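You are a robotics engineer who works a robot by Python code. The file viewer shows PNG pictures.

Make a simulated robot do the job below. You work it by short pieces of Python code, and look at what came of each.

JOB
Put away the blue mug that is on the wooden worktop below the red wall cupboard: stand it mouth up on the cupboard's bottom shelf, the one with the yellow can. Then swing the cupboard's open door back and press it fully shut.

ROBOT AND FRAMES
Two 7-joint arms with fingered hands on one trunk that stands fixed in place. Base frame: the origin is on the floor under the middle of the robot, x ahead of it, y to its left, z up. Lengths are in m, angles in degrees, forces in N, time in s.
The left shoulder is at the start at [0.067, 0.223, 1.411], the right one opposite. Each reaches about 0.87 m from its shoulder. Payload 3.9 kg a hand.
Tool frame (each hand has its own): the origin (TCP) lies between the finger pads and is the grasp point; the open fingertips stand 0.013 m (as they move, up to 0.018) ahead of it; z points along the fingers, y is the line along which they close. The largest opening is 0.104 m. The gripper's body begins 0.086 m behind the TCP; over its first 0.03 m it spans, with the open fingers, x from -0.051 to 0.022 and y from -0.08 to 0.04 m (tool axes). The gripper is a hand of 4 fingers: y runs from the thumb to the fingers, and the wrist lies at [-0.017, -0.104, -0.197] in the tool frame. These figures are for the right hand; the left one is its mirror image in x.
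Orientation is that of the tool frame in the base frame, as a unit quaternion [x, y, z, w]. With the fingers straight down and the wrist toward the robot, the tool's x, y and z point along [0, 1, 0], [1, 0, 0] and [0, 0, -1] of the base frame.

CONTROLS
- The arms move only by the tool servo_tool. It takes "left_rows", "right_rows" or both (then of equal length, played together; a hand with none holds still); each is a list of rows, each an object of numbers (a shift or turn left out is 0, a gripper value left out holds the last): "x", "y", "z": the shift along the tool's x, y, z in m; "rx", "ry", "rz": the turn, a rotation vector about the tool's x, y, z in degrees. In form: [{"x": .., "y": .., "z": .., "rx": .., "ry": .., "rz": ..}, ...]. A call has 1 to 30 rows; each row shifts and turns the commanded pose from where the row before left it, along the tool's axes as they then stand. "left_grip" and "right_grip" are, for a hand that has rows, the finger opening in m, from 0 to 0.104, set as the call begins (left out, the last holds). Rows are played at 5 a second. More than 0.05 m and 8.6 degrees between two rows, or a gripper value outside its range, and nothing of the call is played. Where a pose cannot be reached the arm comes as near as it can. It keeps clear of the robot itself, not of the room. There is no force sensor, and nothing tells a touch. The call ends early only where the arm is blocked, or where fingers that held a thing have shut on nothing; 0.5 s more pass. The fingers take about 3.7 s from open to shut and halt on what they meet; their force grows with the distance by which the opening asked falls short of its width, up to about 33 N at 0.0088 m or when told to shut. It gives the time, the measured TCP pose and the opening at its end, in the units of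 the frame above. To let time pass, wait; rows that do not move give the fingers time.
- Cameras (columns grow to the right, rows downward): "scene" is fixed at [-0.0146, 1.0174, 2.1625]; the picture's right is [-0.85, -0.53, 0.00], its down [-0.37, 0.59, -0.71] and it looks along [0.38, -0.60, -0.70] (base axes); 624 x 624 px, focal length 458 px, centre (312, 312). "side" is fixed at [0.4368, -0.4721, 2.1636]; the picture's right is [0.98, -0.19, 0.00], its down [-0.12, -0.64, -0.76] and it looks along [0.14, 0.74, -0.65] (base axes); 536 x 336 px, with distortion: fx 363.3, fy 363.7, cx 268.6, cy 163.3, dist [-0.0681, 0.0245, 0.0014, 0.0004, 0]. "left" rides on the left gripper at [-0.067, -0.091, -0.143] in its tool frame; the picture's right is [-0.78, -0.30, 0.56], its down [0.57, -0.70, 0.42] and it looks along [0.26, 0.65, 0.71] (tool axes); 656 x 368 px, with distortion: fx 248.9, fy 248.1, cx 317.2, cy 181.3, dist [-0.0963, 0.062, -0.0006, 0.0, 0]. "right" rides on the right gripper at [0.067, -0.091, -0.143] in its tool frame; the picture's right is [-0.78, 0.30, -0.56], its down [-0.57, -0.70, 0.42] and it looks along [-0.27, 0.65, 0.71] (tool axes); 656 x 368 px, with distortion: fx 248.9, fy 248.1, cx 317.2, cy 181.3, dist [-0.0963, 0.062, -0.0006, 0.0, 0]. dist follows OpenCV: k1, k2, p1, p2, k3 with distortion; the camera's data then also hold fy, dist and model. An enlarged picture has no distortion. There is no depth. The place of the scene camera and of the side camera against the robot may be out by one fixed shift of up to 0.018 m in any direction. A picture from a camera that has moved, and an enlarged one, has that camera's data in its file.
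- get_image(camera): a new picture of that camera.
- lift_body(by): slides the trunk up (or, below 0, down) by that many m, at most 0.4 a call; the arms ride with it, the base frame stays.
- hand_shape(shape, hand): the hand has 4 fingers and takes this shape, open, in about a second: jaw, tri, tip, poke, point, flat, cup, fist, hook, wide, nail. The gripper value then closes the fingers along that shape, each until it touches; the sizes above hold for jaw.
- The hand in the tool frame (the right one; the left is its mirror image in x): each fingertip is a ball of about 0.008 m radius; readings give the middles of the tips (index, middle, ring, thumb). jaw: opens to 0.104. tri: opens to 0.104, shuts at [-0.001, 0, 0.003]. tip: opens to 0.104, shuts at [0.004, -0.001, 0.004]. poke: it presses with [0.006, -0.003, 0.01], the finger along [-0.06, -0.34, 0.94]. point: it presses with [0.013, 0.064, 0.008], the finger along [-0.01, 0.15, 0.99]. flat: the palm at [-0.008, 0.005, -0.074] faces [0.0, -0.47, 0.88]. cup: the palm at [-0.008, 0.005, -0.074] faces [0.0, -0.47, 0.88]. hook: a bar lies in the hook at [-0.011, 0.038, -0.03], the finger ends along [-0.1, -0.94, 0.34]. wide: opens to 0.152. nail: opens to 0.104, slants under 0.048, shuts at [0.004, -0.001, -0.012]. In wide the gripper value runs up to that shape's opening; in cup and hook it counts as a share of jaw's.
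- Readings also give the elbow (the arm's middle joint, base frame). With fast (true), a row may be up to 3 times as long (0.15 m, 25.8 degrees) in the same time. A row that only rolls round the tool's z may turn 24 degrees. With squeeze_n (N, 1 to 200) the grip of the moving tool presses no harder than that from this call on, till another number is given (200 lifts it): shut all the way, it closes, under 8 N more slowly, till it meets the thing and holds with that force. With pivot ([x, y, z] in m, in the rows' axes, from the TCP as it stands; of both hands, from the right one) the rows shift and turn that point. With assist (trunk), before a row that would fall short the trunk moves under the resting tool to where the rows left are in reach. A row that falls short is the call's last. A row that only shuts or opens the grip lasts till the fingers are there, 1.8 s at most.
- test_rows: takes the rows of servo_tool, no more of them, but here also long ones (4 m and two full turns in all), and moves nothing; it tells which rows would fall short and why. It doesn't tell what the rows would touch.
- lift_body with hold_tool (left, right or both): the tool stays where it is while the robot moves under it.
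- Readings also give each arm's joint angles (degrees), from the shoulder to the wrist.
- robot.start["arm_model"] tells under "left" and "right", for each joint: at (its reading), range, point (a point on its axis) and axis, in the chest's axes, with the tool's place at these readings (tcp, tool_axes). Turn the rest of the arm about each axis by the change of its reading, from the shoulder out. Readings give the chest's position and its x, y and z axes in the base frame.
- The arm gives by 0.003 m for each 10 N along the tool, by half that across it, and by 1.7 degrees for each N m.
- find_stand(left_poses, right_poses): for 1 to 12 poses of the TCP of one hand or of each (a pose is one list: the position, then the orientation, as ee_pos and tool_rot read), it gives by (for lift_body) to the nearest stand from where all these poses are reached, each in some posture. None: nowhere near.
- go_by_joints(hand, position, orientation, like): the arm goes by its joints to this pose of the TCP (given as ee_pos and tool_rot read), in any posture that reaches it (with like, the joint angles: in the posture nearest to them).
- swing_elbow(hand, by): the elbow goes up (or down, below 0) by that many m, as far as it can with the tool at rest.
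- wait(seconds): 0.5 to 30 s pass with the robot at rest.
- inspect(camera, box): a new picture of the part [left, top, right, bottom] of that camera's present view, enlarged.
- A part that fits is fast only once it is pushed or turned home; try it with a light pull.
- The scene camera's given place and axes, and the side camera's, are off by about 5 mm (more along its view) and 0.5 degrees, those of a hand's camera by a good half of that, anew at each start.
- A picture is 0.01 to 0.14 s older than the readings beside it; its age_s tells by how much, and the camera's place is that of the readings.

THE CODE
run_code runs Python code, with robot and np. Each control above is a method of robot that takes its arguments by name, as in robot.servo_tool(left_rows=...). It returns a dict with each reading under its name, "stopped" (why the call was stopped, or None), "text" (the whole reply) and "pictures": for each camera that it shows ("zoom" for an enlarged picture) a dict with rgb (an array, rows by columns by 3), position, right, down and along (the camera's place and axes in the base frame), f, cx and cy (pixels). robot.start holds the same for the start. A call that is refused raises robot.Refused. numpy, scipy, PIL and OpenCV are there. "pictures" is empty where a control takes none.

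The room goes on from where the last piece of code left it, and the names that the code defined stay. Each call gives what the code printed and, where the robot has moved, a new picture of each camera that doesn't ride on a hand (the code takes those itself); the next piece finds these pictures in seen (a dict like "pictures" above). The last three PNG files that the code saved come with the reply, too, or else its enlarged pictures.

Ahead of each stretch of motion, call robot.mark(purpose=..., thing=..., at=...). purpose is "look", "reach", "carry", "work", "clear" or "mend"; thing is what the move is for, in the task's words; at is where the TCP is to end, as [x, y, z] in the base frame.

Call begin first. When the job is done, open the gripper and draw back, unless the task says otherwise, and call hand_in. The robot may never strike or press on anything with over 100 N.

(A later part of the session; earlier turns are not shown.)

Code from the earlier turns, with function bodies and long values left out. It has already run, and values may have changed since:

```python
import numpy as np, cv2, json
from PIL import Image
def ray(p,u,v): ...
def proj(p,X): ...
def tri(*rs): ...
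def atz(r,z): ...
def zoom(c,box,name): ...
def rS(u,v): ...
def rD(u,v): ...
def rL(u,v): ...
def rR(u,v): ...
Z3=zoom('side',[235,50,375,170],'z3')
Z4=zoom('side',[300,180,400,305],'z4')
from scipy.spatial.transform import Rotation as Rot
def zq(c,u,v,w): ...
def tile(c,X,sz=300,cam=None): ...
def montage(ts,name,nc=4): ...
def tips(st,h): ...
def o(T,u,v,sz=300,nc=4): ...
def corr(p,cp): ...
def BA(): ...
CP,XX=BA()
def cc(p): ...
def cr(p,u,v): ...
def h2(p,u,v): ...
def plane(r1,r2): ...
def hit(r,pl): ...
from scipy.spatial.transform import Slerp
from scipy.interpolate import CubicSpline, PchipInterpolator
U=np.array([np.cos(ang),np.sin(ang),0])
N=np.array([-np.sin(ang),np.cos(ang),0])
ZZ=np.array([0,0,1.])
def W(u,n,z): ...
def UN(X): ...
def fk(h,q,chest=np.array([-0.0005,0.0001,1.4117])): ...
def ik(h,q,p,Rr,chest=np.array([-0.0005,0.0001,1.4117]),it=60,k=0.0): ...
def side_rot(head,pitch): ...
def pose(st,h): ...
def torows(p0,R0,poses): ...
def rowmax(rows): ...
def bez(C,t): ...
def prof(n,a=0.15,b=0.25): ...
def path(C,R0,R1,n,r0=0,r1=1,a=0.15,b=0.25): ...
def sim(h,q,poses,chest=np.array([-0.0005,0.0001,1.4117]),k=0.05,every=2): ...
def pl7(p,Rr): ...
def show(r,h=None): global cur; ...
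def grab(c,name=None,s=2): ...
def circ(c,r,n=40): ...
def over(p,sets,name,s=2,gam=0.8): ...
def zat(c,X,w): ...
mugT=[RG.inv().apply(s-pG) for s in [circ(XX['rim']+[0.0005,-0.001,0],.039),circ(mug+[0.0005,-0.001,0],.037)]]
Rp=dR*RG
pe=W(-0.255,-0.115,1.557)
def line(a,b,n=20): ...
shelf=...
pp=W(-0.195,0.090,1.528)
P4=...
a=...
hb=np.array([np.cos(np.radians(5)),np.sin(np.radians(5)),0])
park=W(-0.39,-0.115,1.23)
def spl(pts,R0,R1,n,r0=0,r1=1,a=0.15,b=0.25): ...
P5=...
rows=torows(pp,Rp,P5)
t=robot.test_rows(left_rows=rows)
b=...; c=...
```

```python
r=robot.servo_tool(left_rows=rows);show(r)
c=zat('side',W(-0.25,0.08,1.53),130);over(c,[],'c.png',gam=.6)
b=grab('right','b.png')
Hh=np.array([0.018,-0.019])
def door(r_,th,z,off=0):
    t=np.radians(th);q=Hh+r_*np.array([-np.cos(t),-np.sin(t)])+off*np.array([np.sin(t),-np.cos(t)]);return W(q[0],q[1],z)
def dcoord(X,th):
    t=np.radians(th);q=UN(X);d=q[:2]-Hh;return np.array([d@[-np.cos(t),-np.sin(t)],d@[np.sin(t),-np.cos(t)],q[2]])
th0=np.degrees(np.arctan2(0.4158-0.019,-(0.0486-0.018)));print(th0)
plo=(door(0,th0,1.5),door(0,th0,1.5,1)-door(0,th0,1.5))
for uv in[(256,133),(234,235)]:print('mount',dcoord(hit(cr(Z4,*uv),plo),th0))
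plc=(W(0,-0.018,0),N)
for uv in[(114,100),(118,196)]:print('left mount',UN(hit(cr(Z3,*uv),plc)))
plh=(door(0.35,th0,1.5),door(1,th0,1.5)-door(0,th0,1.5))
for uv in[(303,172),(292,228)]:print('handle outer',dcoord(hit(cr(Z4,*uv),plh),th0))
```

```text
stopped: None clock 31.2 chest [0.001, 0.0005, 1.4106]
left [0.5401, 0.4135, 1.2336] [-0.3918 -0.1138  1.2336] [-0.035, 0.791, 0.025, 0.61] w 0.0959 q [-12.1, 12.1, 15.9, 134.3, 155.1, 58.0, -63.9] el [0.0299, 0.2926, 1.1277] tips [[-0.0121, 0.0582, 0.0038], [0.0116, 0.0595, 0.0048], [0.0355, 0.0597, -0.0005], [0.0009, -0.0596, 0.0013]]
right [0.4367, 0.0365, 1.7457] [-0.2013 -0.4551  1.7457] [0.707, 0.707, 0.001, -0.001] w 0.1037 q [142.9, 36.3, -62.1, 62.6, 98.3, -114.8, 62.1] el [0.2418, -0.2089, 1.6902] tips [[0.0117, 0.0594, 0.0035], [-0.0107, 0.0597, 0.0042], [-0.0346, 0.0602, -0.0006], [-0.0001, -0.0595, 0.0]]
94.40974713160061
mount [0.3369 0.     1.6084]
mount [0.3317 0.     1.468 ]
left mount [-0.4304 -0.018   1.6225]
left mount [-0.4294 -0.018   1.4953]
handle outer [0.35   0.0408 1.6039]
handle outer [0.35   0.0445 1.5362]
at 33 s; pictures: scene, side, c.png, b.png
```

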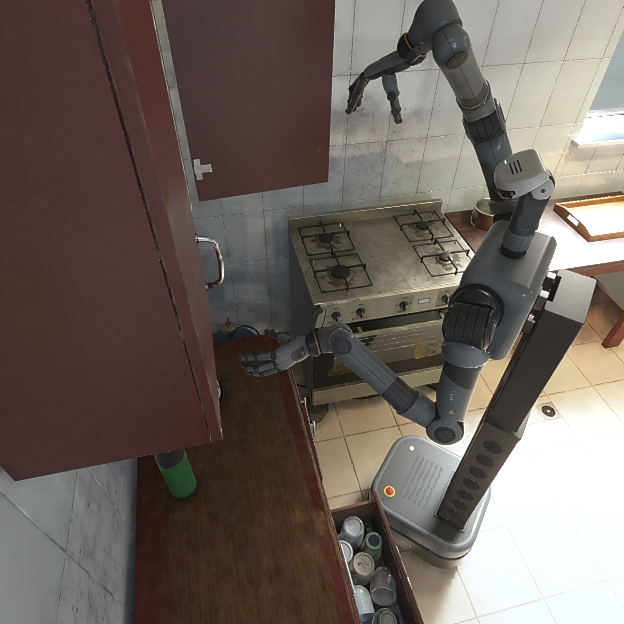

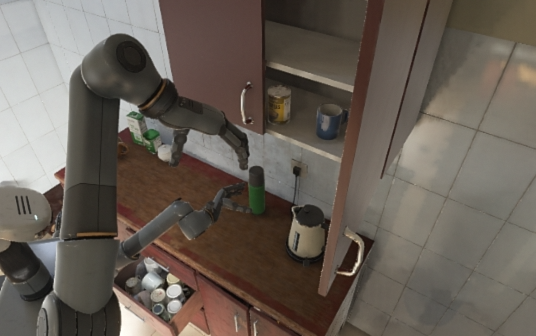

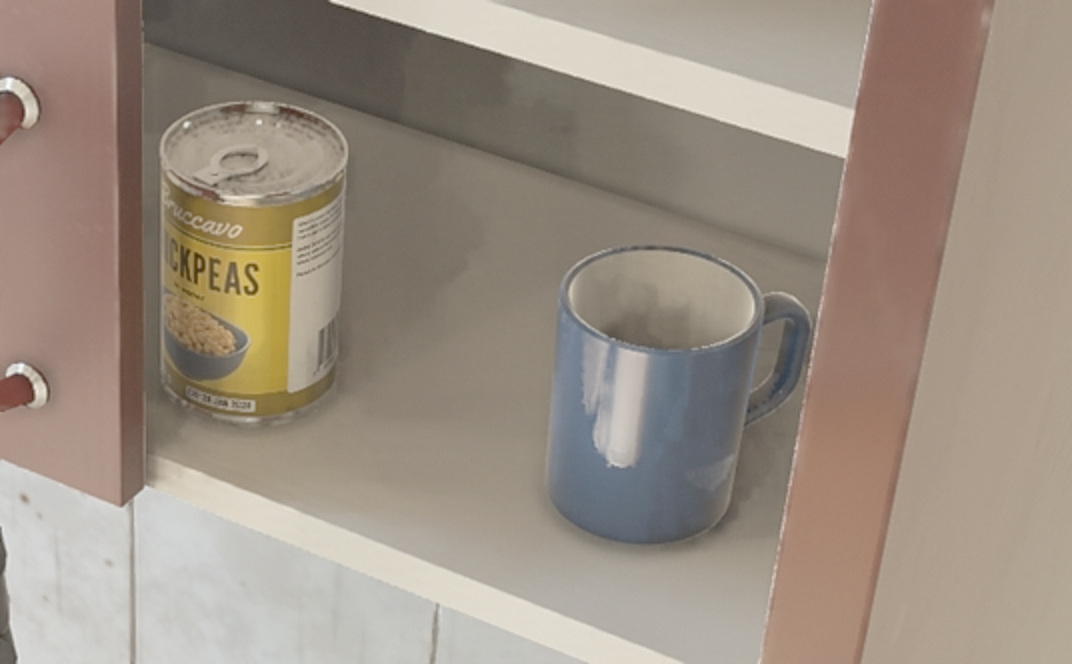

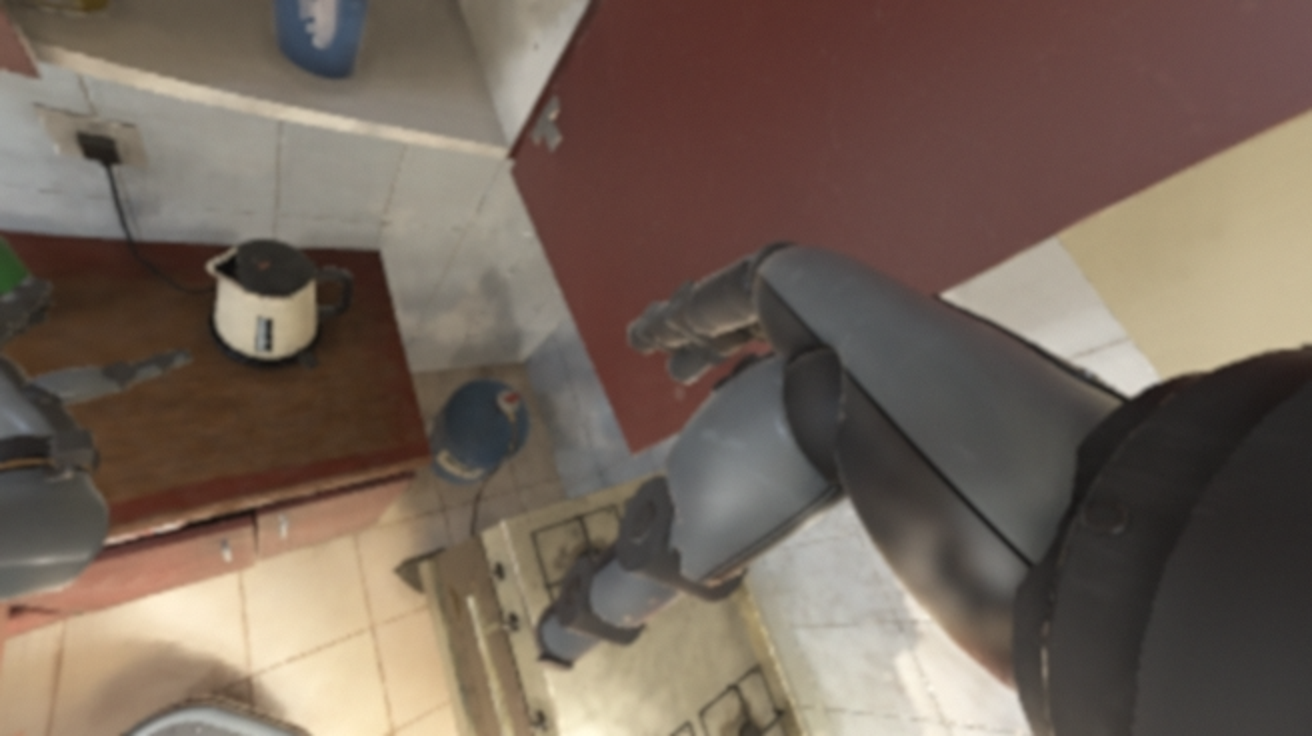

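```python
fT=np.array([0,0.88,0.47]);fT/=np.linalg.norm(fT)
def hand_rot(phi,psi):
    a,b=np.radians([phi,psi]);f=np.cos(b)*(np.cos(a)*U+np.sin(a)*N)+np.sin(b)*ZZ
    x=ZZ-f*(f@ZZ);x/=np.linalg.norm(x)
    Bm=np.stack([x,f,np.cross(x,f)],1);ex=np.array([1.,0,0]);Tm=np.stack([ex,fT,np.cross(ex,fT)],1)
    return Rot.from_matrix(Bm@Tm.T)
tipT=np.array([-0.011,0.105,-0.02])
def tp(X,Rr):return (X-Rr.apply(tipT),Rr)
p0,R0=pose(cur,'right');print(UN(p0+R0.apply(tipT)))
def plan(z,rr,phi0,phim,phi1,psi0,psi1,n1=10,n2=14,push=-0.010):
    Ra=hand_rot(phi0,psi0)
    t0=p0+R0.apply(tipT)
    A_=spl([t0,W(-0.04,-0.445,z+.05),W(0.05,-0.475,z+.025),W(0.10,-0.44,z+.01),door(rr,th0,z,0.03)],R0,Ra,n1,0,0.8)
    A_=[tp(*a) for a in A_]
    B_=[]
    for s in np.linspace(0,1,n2):
        B_.append(tp(door(rr,th0*(1-s),z,0.008),hand_rot(bez([phi0,phim,phi1],s),psi0+(psi1-psi0)*s)))
    B_.append(tp(door(rr,0,z,0.008+push),B_[-1][1]))
    return A_,B_
for args in[(1.69,.345,108,125,85,5,15),(1.69,.345,108,125,80,5,15),(1.69,.345,108,125,95,5,10),(1.69,.345,108,125,85,0,0)]:
    A_,B_=plan(*args)
    print(args,robot.test_rows(right_rows=torows(p0,R0,A_+B_))['text'])
A_,B_=plan(1.69,.345,108,125,85,5,15)
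qs=sim('right',cur['right_joint angles'],A_+B_,every=1)
```

```text
[-0.1187 -0.3894  1.7657]
(1.69, 0.345, 108, 125, 85, 5, 15) right hand would fall short: row 24, 25 (row 24: the arm would meet the robot's body; short by 0.017 m and 2.0 degrees; no clear posture reaches the last pose from here; with assist the robot looks for a place from which the rows are in reach)
right fingertips at the last pose, as now bent (base frame): [[0.6, 0.446, 1.704], [0.606, 0.451, 1.682], [0.611, 0.452, 1.658], [0.49, 0.423, 1.665]]
(1.69, 0.345, 108, 125, 80, 5, 15) right hand would fall short: row 24, 25 (row 24: the arm would meet the robot's body; short by 0.045 m and 5.0 degrees; no clear posture reaches the last pose from here; with assist the robot looks for a place from which the rows are in reach)
right fingertips at the last pose, as now bent (base frame): [[0.601, 0.451, 1.704], [0.607, 0.456, 1.682], [0.612, 0.455, 1.659], [0.489, 0.438, 1.665]]
(1.69, 0.345, 108, 125, 95, 5, 10) right hand would fall short: row 25 (row 25: the arm would meet the robot's body; short by 0.005 m and 0.0 degrees; the last pose is in reach with the trunk moved by 0.05 m; with assist the robot looks for a place from which the rows are in reach)
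right fingertips at the last pose, as now bent (base frame): [[0.6, 0.438, 1.707], [0.603, 0.442, 1.684], [0.608, 0.442, 1.66], [0.493, 0.394, 1.677]]
(1.69, 0.345, 108, 125, 85, 0, 0) right hand would fall short: row 24, 25 (row 24: the arm would meet the robot's body; short by 0.026 m and 3.0 degrees; the last pose is in reach with the trunk moved by 0.05 m; with assist the robot looks for a place from which the rows are in reach)
right fingertips at the last pose, as now bent (base frame): [[0.604, 0.45, 1.712], [0.605, 0.451, 1.689], [0.606, 0.447, 1.665], [0.488, 0.422, 1.7]]
0 [ 139.   43.  -59.   69.  102. -112.   65.] 0.0 tcp [-0.185 -0.469  1.745] wr [-0.223 -0.568  1.941] el [-0.135 -0.789  1.681] fing [-0.109 -0.438  1.739]
1 [ 130.   55.  -51.   77.  109. -105.   67.] 0.0 tcp [-0.151 -0.496  1.743] wr [-0.14  -0.619  1.929] el [-0.081 -0.831  1.653] fing [-0.079 -0.458  1.725]
2 [119.  65. -44.  81. 118. -98.  65.] 0.0 tcp [-0.112 -0.524  1.739] wr [-0.055 -0.666  1.902] el [-0.043 -0.87   1.616] fing [-0.049 -0.478  1.713]
3 [107.  73. -37.  81. 128. -92.  61.] 0.0 tcp [-0.07  -0.55   1.734] wr [ 0.029 -0.703  1.863] el [-0.02  -0.904  1.578] fing [-0.017 -0.496  1.701]
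4 [ 96.  75. -30.  77. 137. -88.  54.] 0.0 tcp [-0.025 -0.566  1.726] wr [ 0.109 -0.723  1.812] el [-0.006 -0.918  1.544] fing [ 0.017 -0.504  1.691]
5 [ 87.  71. -24.  67. 143. -87.  48.] 0.0 tcp [ 0.024 -0.561  1.716] wr [ 0.183 -0.714  1.753] el [ 0.006 -0.902  1.515] fing [ 0.053 -0.492  1.681]
6 [ 83.  62. -18.  57. 146. -87.  44.] 0.0 tcp [ 0.06  -0.538  1.705] wr [ 0.232 -0.679  1.689] el [ 0.014 -0.864  1.488] fing [ 0.076 -0.463  1.674]
7 [ 82.  55. -15.  54. 143. -85.  44.] 0.0 tcp [ 0.059 -0.503  1.698] wr [ 0.234 -0.638  1.665] el [ 0.013 -0.834  1.476] fing [ 0.072 -0.426  1.669]
8 [ 82.  51. -13.  55. 139. -83.  44.] 0.0 tcp [ 0.045 -0.476  1.695] wr [ 0.22  -0.611  1.662] el [ 0.01  -0.816  1.469] fing [ 0.058 -0.399  1.666]
9 [ 82.  49. -11.  57. 136. -81.  45.] 0.0 tcp [ 0.037 -0.461  1.694] wr [ 0.211 -0.596  1.661] el [ 0.008 -0.805  1.464] fing [ 0.049 -0.385  1.665]
10 [ 77.  49.  -9.  65. 134. -78.  49.] 0.0 tcp [ 0.015 -0.463  1.694] wr [ 0.189 -0.598  1.661] el [ 0.011 -0.812  1.446] fing [ 0.027 -0.386  1.665]
11 [ 73.  48.  -6.  76. 134. -74.  53.] 0.0 tcp [-0.025 -0.466  1.693] wr [ 0.155 -0.594  1.657] el [ 0.013 -0.815  1.424] fing [-0.016 -0.389  1.664]
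12 [ 70.  46.  -5.  84. 132. -69.  57.] 0.0 tcp [-0.066 -0.463  1.691] wr [ 0.117 -0.585  1.654] el [ 0.011 -0.811  1.406] fing [-0.059 -0.385  1.664]
13 [ 68.  43.  -5.  92. 129. -64.  60.] 0.0 tcp [-0.107 -0.454  1.69 ] wr [ 0.078 -0.573  1.65 ] el [ 0.007 -0.802  1.393] fing [-0.101 -0.376  1.664]
14 [ 68.  40.  -7.  97. 125. -59.  64.] 0.0 tcp [-0.147 -0.439  1.689] wr [ 0.038 -0.557  1.647] el [ 0.002 -0.79   1.385] fing [-0.143 -0.361  1.664]
15 [ 69.  37. -11. 101. 119. -53.  67.] 0.0 tcp [-0.187 -0.419  1.688] wr [-0.003 -0.538  1.643] el [-0.004 -0.774  1.382] fing [-0.182 -0.34   1.664]
16 [ 71.  34. -15. 104. 113. -47.  71.] 0.0 tcp [-0.225 -0.394  1.687] wr [-0.044 -0.515  1.64 ] el [-0.011 -0.757  1.385] fing [-0.219 -0.315  1.663]
17 [ 74.  31. -22. 104. 105. -40.  75.] 0.0 tcp [-0.261 -0.364  1.686] wr [-0.084 -0.49   1.636] el [-0.02  -0.737  1.393] fing [-0.252 -0.285  1.663]
18 [ 78.  28. -28. 103.  96. -33.  81.] 0.0 tcp [-0.294 -0.33   1.685] wr [-0.123 -0.463  1.633] el [-0.031 -0.717  1.406] fing [-0.282 -0.251  1.663]
19 [ 82.  25. -36.  99.  85. -26.  89.] 0.0 tcp [-0.324 -0.291  1.684] wr [-0.16  -0.432  1.629] el [-0.047 -0.695  1.422] fing [-0.308 -0.213  1.663]
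20 [ 86.  18. -41.  92.  70. -21. 100.] 0.0 tcp [-0.35  -0.249  1.682] wr [-0.196 -0.4    1.626] el [-0.073 -0.666  1.43 ] fing [-0.329 -0.171  1.663]
21 [ 89.   9. -41.  82.  55. -21. 106.] 0.0 tcp [-0.372 -0.203  1.681] wr [-0.23  -0.365  1.622] el [-0.114 -0.635  1.428] fing [-0.344 -0.127  1.663]
22 [ 92.  -2. -39.  68.  44. -19. 109.] 0.0 tcp [-0.389 -0.155  1.68 ] wr [-0.263 -0.328  1.619] el [-0.164 -0.609  1.432] fing [-0.355 -0.082  1.663]
23 [100. -13. -34.  47.  35. -14. 110.] 0.0 tcp [-0.401 -0.104  1.679] wr [-0.293 -0.288  1.615] el [-0.227 -0.592  1.453] fing [-0.36  -0.034  1.662]
24 [104. -13. -35.  42.  41. -11. 107.] 0.0 tcp [-0.401 -0.094  1.679] wr [-0.293 -0.278  1.615] el [-0.236 -0.592  1.467] fing [-0.36  -0.024  1.662]
at 37 s; pictures: scene, side
```

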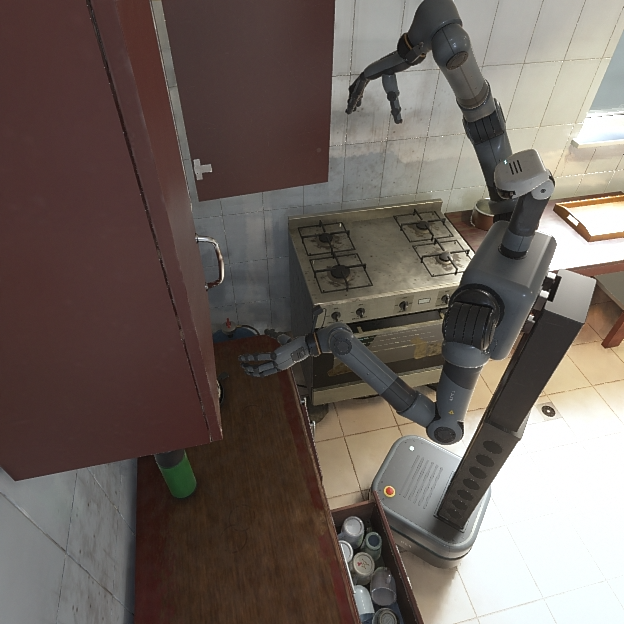

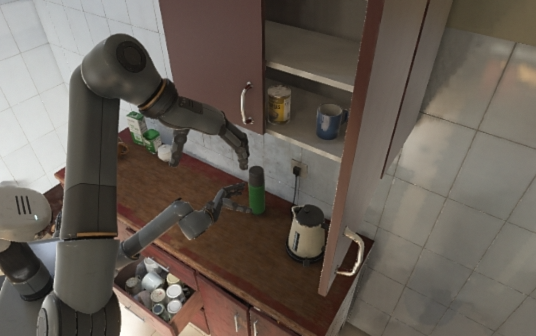

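```python
def plan(z0,z1,r0,r1,phi0,phim,phi1,psi0,psi1,n1=10,n2=14,pushes=(-.01,-.02,-.03,-.04)):
    Ra=hand_rot(phi0,psi0)
    t0=p0+R0.apply(tipT)
    A_=spl([t0,W(-0.04,-0.445,z0+.05),W(0.05,-0.475,z0+.025),W(0.10,-0.44,z0+.01),door(r0,th0,z0,0.03)],R0,Ra,n1,0,0.8)
    A_=[tp(*a) for a in A_]
    B_=[]
    for s in np.linspace(0,1,n2):
        B_.append(tp(door(r0+(r1-r0)*s,th0*(1-s),z0+(z1-z0)*s,0.008),hand_rot(bez([phi0,phim,phi1],s),psi0+(psi1-psi0)*s)))
    for pu in pushes:B_.append(tp(door(r1,0,z1,0.008+pu),B_[-1][1]))
    return A_,B_
for r1 in[.33,.30,.27]:
  for phi1 in[90,100]:
    for z1,psi1 in[(1.685,12),(1.6,8)]:
      args=(1.685,z1,.33,r1,108,120,phi1,0,psi1)
      A_,B_=plan(*args)
      print(args,robot.test_rows(right_rows=torows(p0,R0,A_+B_))['text'].split('\n')[0][:170])
```

```text
(1.685, 1.685, 0.33, 0.33, 108, 120, 90, 0, 12) right hand would fall short: row 26, 27, 28 (row 26: the arm would meet the robot's body; short by 0.006 m and 0.0 degrees; no clear posture reaches the last pose from he
(1.685, 1.6, 0.33, 0.33, 108, 120, 90, 0, 8) right hand would fall short: row 28 (row 28: the arm would meet the robot's body; short by 0.006 m and 0.0 degrees; the last pose is in reach with the trunk moved by 0.05
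(1.685, 1.685, 0.33, 0.33, 108, 120, 100, 0, 12) right hand would fall short: row 25, 26, 27, 28 (row 25: the arm is stretched; short by 0.009 m and 0.0 degrees; no clear posture reaches the last pose from here; with as
(1.685, 1.6, 0.33, 0.33, 108, 120, 100, 0, 8) right hand would fall short: row 27, 28 (row 27: the arm is stretched; short by 0.009 m and 0.0 degrees; no clear posture reaches the last pose from here; it does with th
(1.685, 1.685, 0.33, 0.3, 108, 120, 90, 0, 12) right hand would fall short: row 26, 27, 28 (row 26: the arm would meet the robot's body; short by 0.004 m and 0.0 degrees; no clear posture reaches the last pose from he
(1.685, 1.6, 0.33, 0.3, 108, 120, 90, 0, 8) right hand would fall short: row 28 (row 28: the arm would meet the robot's body; short by 0.004 m and 0.0 degrees; the last pose is in reach with the trunk moved by 0.05
(1.685, 1.685, 0.33, 0.3, 108, 120, 100, 0, 12) right hand would fall short: row 25, 26, 27, 28 (row 25: the arm is stretched; short by 0.009 m and 0.0 degrees; no clear posture reaches the last pose from here; with as
(1.685, 1.6, 0.33, 0.3, 108, 120, 100, 0, 8) right hand would fall short: row 27, 28 (row 27: the arm is stretched; short by 0.01 m and 0.0 degrees; no clear posture reaches the last pose from here; it does with the
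(1.685, 1.685, 0.33, 0.27, 108, 120, 90, 0, 12) right hand would fall short: row 26, 27, 28 (row 26: the arm would meet the robot's body; short by 0.004 m and 0.0 degrees; no clear posture reaches the last pose from he
(1.685, 1.6, 0.33, 0.27, 108, 120, 90, 0, 8) right hand would fall short: row 28 (row 28: the arm would meet the robot's body; short by 0.004 m and 0.0 degrees; the last pose is in reach with the trunk moved by 0.05
(1.685, 1.685, 0.33, 0.27, 108, 120, 100, 0, 12) right hand would fall short: row 24, 25, 26, 27, 28 (row 24: the arm would meet the robot's body; short by 0.003 m and 0.0 degrees; no clear posture reaches the last pose
(1.685, 1.6, 0.33, 0.27, 108, 120, 100, 0, 8) right hand would fall short: row 27, 28 (row 27: the arm is stretched; short by 0.012 m and 0.0 degrees; no clear posture reaches the last pose from here; it does with th
at 42 s; pictures: scene, side
```

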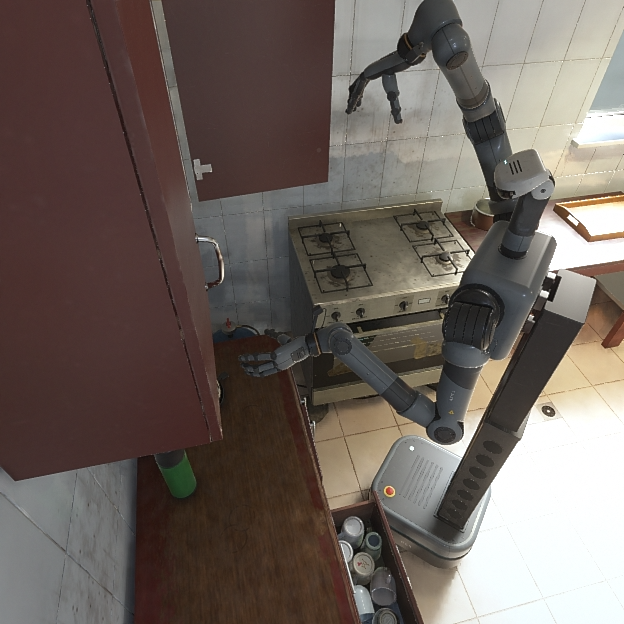

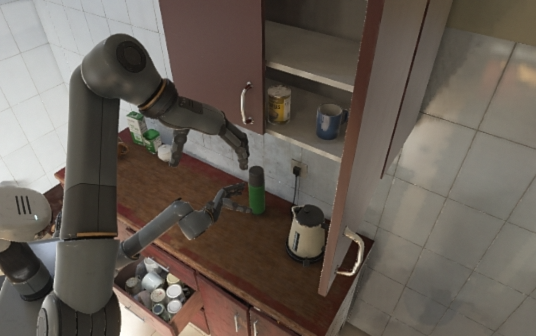

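```python
robot.mark(purpose='reach',thing="cupboard's open door",at=[float(x) for x in tp(door(.32,th0,1.69,0.03),hand_rot(110,0))[0]])
r=robot.hand_shape(shape='flat',hand='right');show(r,'right')
p0,R0=pose(cur,'right')
c=zat('side',p0+[0,0,.06],150);over(c,[tips(cur,'right')],'c.png',gam=.6)
b=zat('scene',p0+[0,0,.06],130);over(b,[tips(cur,'right')],'b.png',s=1,gam=.6)
```

```text
stopped: None clock 43.9 chest [0.0013, 0.0006, 1.4106]
right [0.437, 0.0367, 1.7456] [-0.2013 -0.4548  1.7456] [0.707, 0.707, 0.001, -0.001] w 0.0001 q [142.9, 36.2, -62.2, 62.5, 98.3, -114.8, 62.1] el [0.2418, -0.2089, 1.6902] tips [[0.0162, 0.093, -0.0195], [-0.0104, 0.1012, -0.0167], [-0.038, 0.0937, -0.0209], [0.0499, 0.0503, -0.0451]]
at 46 s; pictures: scene, side, c.png, b.png
```

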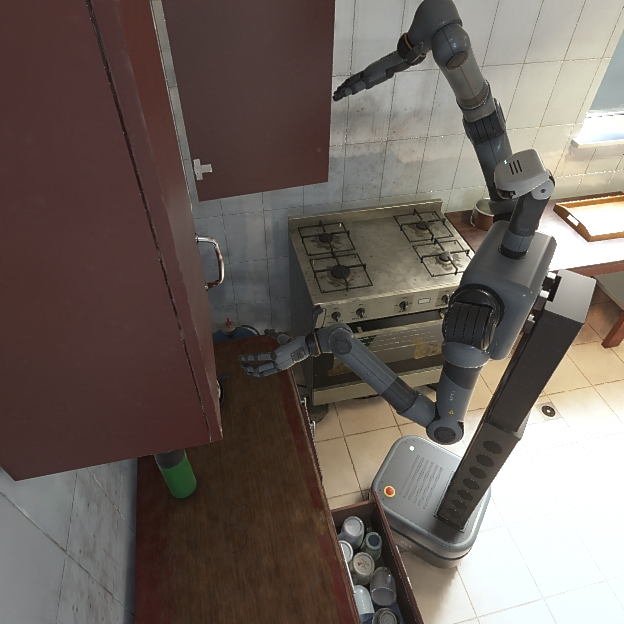

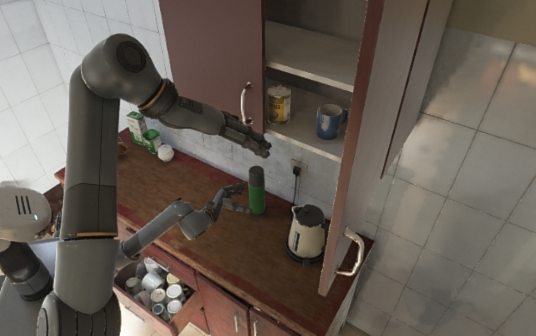

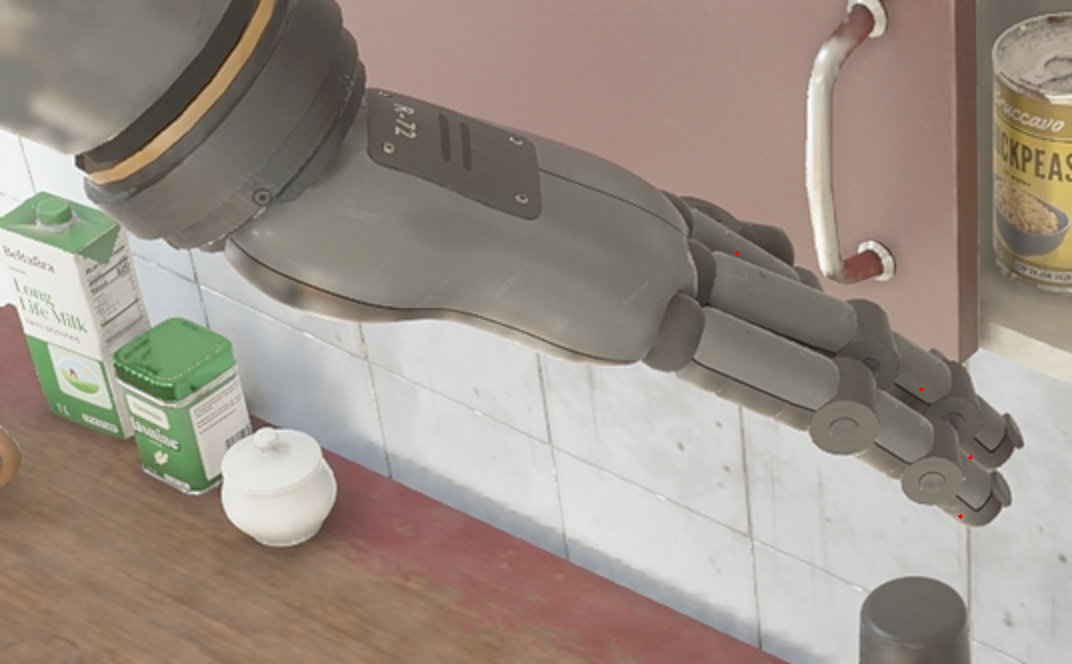

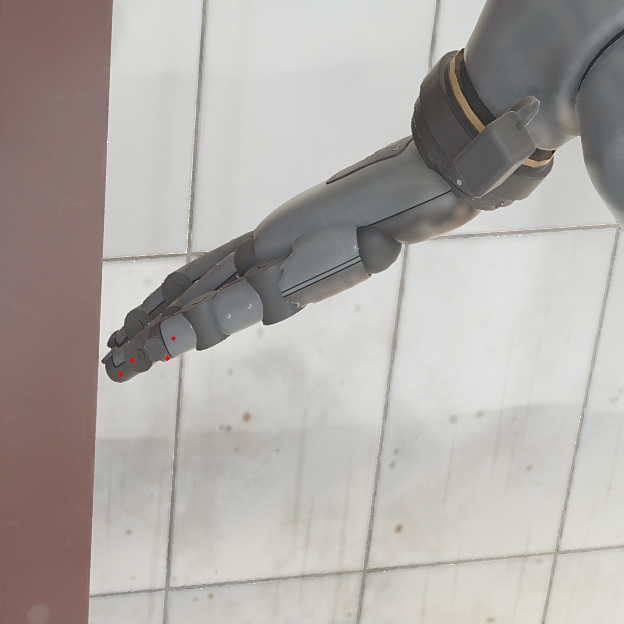

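```python
tipT=np.array([-0.0104,0.103,-0.019])
Ra=hand_rot(110,0);t0=p0+R0.apply(tipT);z0=1.695
A_=spl([t0,W(-0.045,-0.44,z0+.05),W(0.04,-0.472,z0+.028),W(0.088,-0.43,z0+.01),door(.315,th0,z0,0.022)],R0,Ra,18,0,0.85,a=0.15,b=0.25)
A_=[tp(*a) for a in A_]
handpts=np.array([tipT,[-0.038,0.094,-0.021],[0.05,0.05,-0.045],[-0.008,0.005,-0.074],[-0.017,-0.104,-0.197],[0.067,-0.091,-0.143]])
def clear(p,Rr,th):
    out=[]
    for X in Rr.apply(handpts)+p:
        d=dcoord(X,th);out.append(np.hypot(max(0,d[0]-0.398),max(0,d[1],-0.018-d[1])))
    return np.array(out)
print(np.array([clear(*a,th0) for a in A_]).min(0))
def swing(s):
    sm=lambda x:(lambda y:y*y*(3-2*y))(np.clip(x,0,1))
    return door(.315-.03*sm(s/0.6),th0*(1-s),z0-0.075*sm((s-.35)/.55),0.008),hand_rot(bez([110,120,91],s),8*s)
B_=[tp(*swing(s)) for s in np.linspace(0,1,10)]
B_+=[(B_[-1][0]+0.01*k*N,B_[-1][1]) for k in(1,2)]
rows=torows(p0,R0,A_);print(rowmax(rows))
t=robot.test_rows(right_rows=torows(p0,R0,A_+B_));print(t['text'])
if t['text'].startswith('every row') and rowmax(rows)[1]<8.6:
    r=robot.servo_tool(right_rows=rows);show(r,'right');print(A_[-1][0],A_[-1][1].as_quat())
    print([dcoord(x,th0) for x in tips(cur,'right')])
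    a=grab('right','a.png')
```

```text
[0.022  0.022  0.0359 0.0597 0.2182 0.1672]
(np.float64(0.0289), np.float64(7.4), 18)
every row is in reach
right fingertips at the last pose, as now bent (base frame): [[0.692, 0.394, 1.644], [0.706, 0.401, 1.619], [0.702, 0.399, 1.59], [0.663, 0.355, 1.664]]
stopped: None clock 52.9 chest [0.0012, 0.0005, 1.4113]
right [0.6176, -0.1084, 1.7068] [ 0.0293 -0.4317  1.7068] [0.313, 0.634, 0.313, -0.634] w 0.0001 q [96.6, 46.3, -26.1, 37.9, 140.7, -87.7, 41.2] el [0.3461, -0.3216, 1.523] tips [[0.0155, 0.0935, -0.0211], [-0.0105, 0.1052, -0.0207], [-0.0393, 0.0972, -0.0234], [0.0418, 0.0559, -0.047]]
[ 0.6194 -0.1088  1.7054] [ 0.3133  0.6339  0.3133 -0.6339]
[array([0.3256, 0.0203, 1.7223]), array([0.3141, 0.0224, 1.6963]), array([0.3225, 0.0233, 1.6675]), array([0.3679, 0.0374, 1.7486])]
at 54 s; pictures: scene, side, a.png
```

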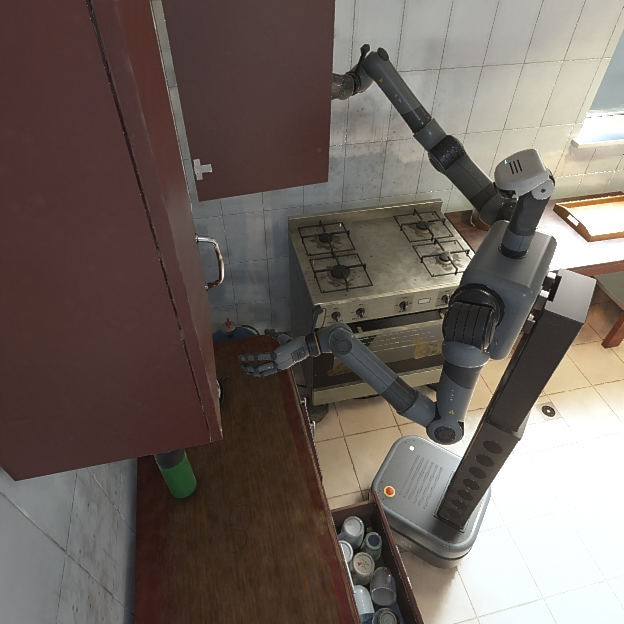

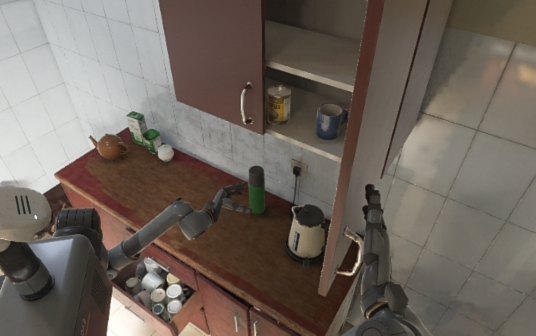

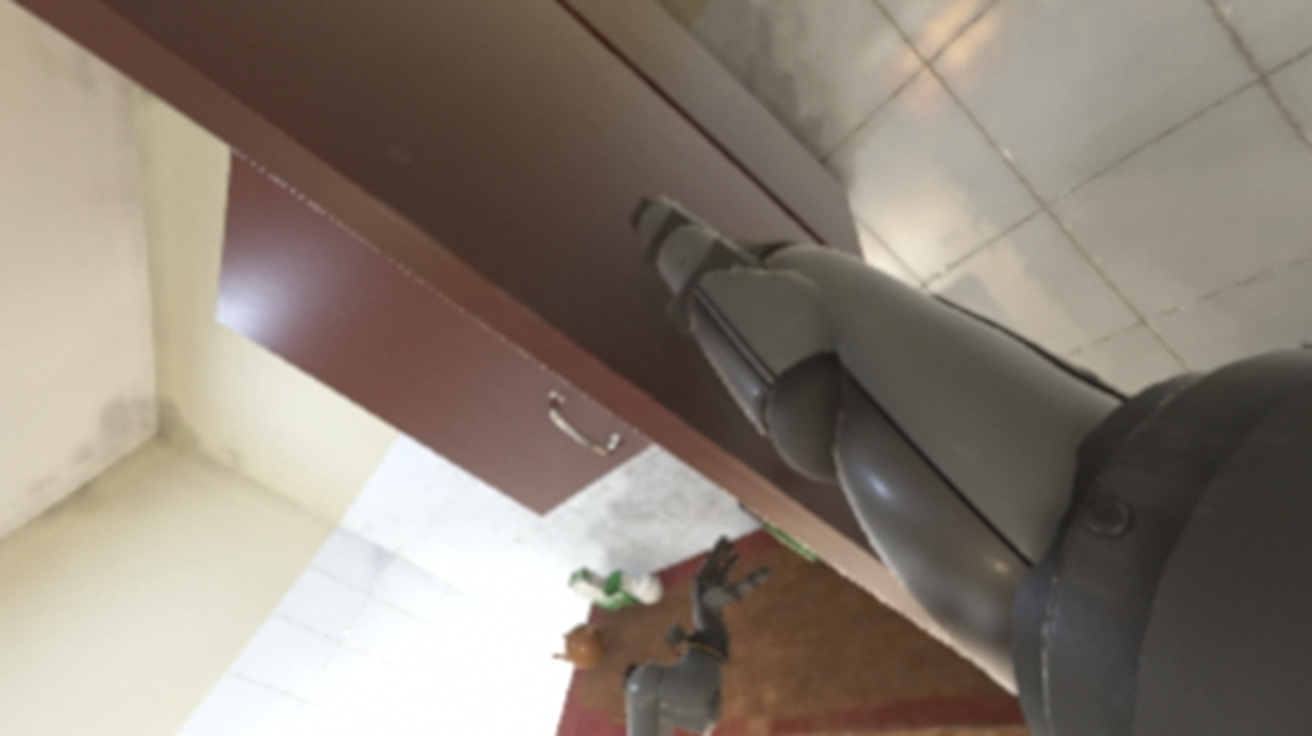

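```python
cmd=A_[-1]
tipT=np.array([-0.0105,0.1052,-0.0207])
s0=-0.014/0.315/np.radians(th0)
B_=[]
for f in prof(29,0.2,0.35):
    s=s0+(1-s0)*f
    B_.append(tp(*swing(s)))
rows=torows(*cmd,B_);print(rowmax(rows))
t=robot.test_rows(right_rows=rows);print(t['text'])
if t['text'].startswith('every row'):
    robot.mark(purpose='work',thing="cupboard's open door",at=[float(x) for x in B_[-1][0]])
    r=robot.servo_tool(right_rows=rows);show(r,'right');cmd=B_[-1];print(cmd[0],UN(cmd[0]),cmd[1].as_quat())
    print(UN(tips(cur,'right')))
    a=grab('right','a.png')
    c=zat('side',W(-0.36,-0.02,1.5),90);over(c,[],'c.png',gam=.6)
    b=zat('scene',W(-0.36,-0.02,1.55),104);over(b,[],'b.png',s=1,gam=.6)
```

```text
(np.float64(0.0253), np.float64(1.69), 29)
every row is in reach
right fingertips at the last pose, as now bent (base frame): [[0.676, 0.38, 1.644], [0.689, 0.388, 1.619], [0.685, 0.385, 1.59], [0.646, 0.342, 1.664]]
stopped: None clock 62.3 chest [-0.0016, -0.0011, 1.4114]
right [0.5829, 0.3719, 1.6188] [-0.3321 -0.1134  1.6188] [0.367, 0.578, 0.463, -0.563] w 0.0001 q [110.8, 12.5, -71.0, 58.7, 116.6, -1.8, 76.2] el [0.3527, -0.1318, 1.5297] tips [[0.0176, 0.0953, -0.0238], [-0.0117, 0.1052, -0.0182], [-0.0393, 0.0972, -0.0234], [0.0418, 0.0559, -0.047]]
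[0.5831 0.3739 1.6188] [-0.3333 -0.1119  1.6188] [ 0.3638  0.5787  0.4615 -0.5655]
[[-0.267  -0.0431  1.6464]
 [-0.2673 -0.0278  1.6189]
 [-0.2664 -0.0334  1.5903]
 [-0.2647 -0.0916  1.6641]]
at 65 s; pictures: scene, side, a.png, c.png, b.png
```

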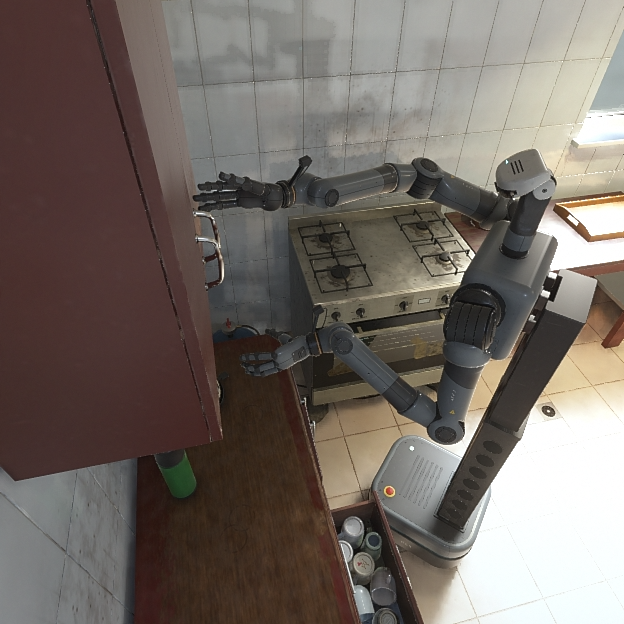

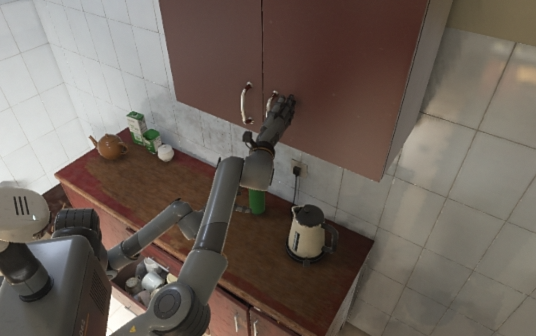

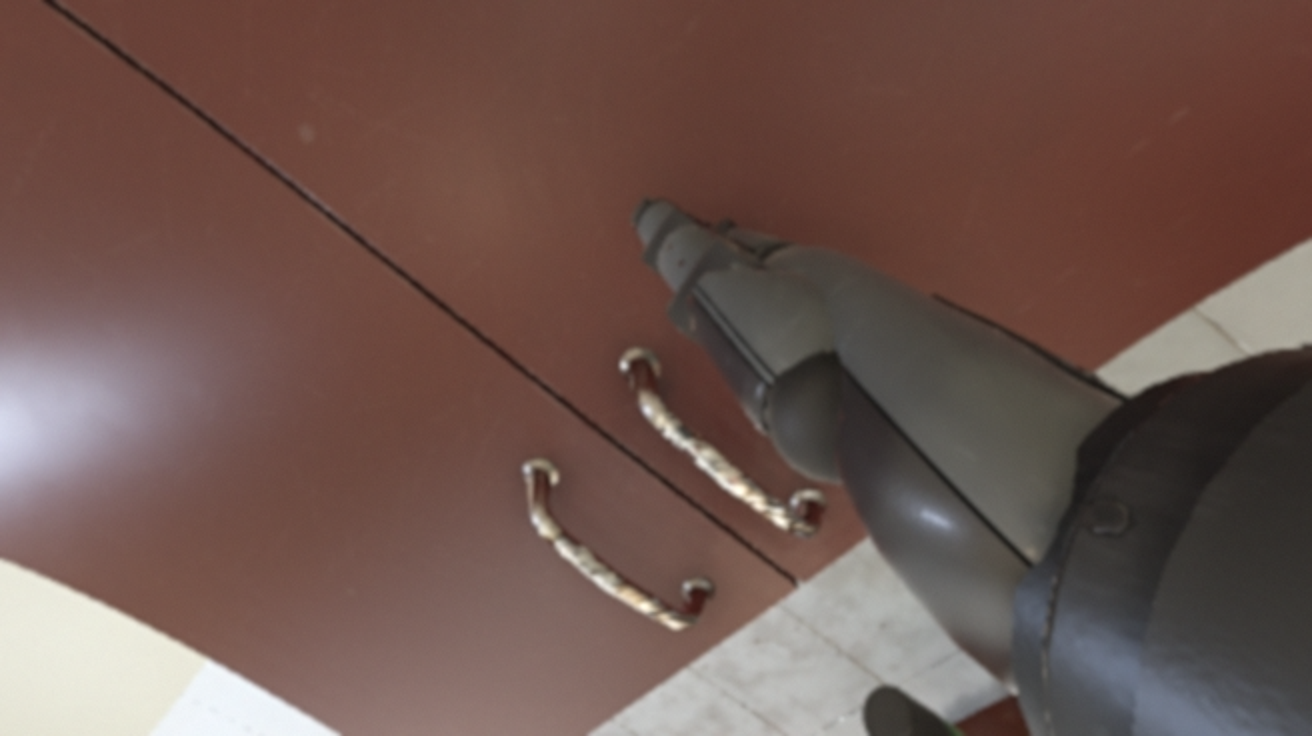

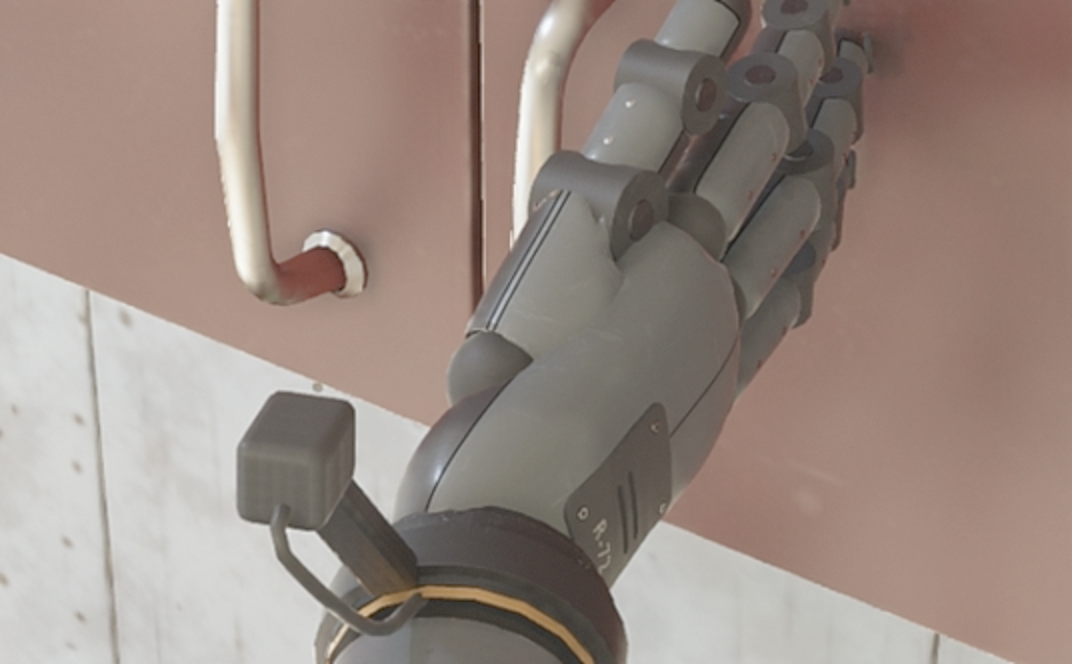

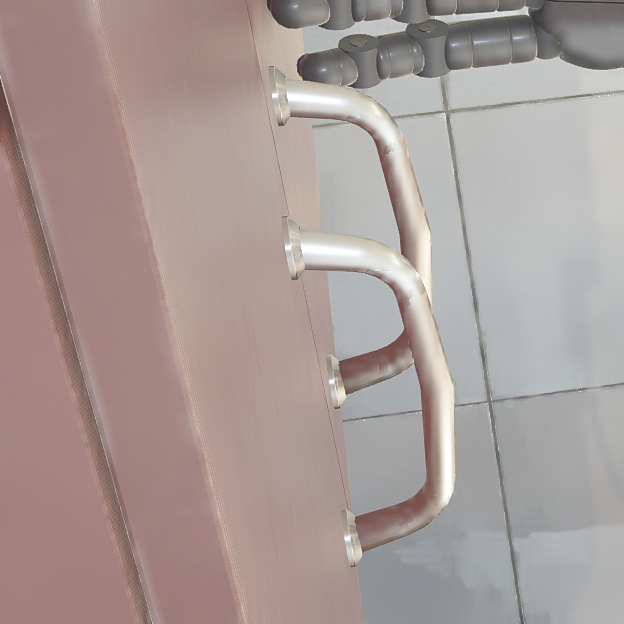

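```python
pr=[(cmd[0]+0.0015*N,cmd[1]),(cmd[0]+0.003*N,cmd[1])]
robot.mark(purpose='work',thing="cupboard's open door",at=[float(x) for x in pr[-1][0]])
r=robot.servo_tool(right_rows=torows(*cmd,pr));show(r,'right');cmd=pr[-1]
print(UN(cmd[0]),UN(tips(cur,'right')))
b1=zat('scene',W(-0.36,-0.02,1.55),104)
if r['stopped'] is None:
    back=cmd[0]-0.16*N+0.07*U-0.05*ZZ
    C_=path([cmd[0],cmd[0]-0.09*N,back],cmd[1],cmd[1],9,a=0.3,b=0.3)
    robot.mark(purpose='clear',thing="cupboard's door",at=[float(x) for x in back])
    r=robot.servo_tool(right_rows=torows(*cmd,C_));show(r);cmd=C_[-1]
c=zat('side',W(-0.38,-0.02,1.5),90);over(c,[],'c.png',gam=.6)
b=zat('scene',W(-0.36,-0.02,1.55),104)
Image.fromarray((255*(np.hstack([b1['rgb'],b['rgb']])/255.)**.6).astype(np.uint8)).save('b.png')
a=zat('right',W(-0.38,-0.02,1.5),150);over(a,[],'a.png')
```

```text
stopped: None clock 66.9 chest [-0.004, -0.0046, 1.4111]
right [0.5858, 0.3701, 1.6208] [-0.3288 -0.1127  1.6208] [0.373, 0.573, 0.466, -0.562] w 0.0001 q [111.3, 11.6, -71.6, 56.9, 116.6, -1.7, 77.1] el [0.3519, -0.129, 1.5275] tips [[0.0176, 0.0953, -0.0238], [-0.0103, 0.1027, -0.0184], [-0.0393, 0.0972, -0.0234], [0.0418, 0.0559, -0.047]]
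[-0.3333 -0.1089  1.6188] [[-0.2624 -0.0432  1.6476]
 [-0.2637 -0.0305  1.6212]
 [-0.262  -0.0338  1.5915]
 [-0.2607 -0.0917  1.6656]]
stopped: None clock 70.5 chest [0.0002, 0.001, 1.4104]
left [0.5403, 0.4127, 1.2338] [-0.3911 -0.1142  1.2338] [-0.035, 0.792, 0.026, 0.609] w 0.0959 q [-12.0, 12.1, 15.9, 134.3, 155.0, 58.2, -63.9] el [0.0313, 0.2891, 1.1325] tips [[-0.0121, 0.0582, 0.0038], [0.0116, 0.0595, 0.0048], [0.0355, 0.0597, -0.0005], [0.0009, -0.0596, 0.0013]]
right [0.5222, 0.2122, 1.568] [-0.2635 -0.2699  1.568 ] [0.363, 0.579, 0.462, -0.564] w 0.0001 q [116.1, 50.3, -90.6, 107.6, 132.3, 18.1, 73.5] el [0.3187, -0.3068, 1.5882] tips [[0.0176, 0.0953, -0.0238], [-0.0107, 0.1069, -0.0199], [-0.0393, 0.0972, -0.0234], [0.0418, 0.0559, -0.047]]
at 74 s; pictures: scene, side, c.png, b.png, a.png
```

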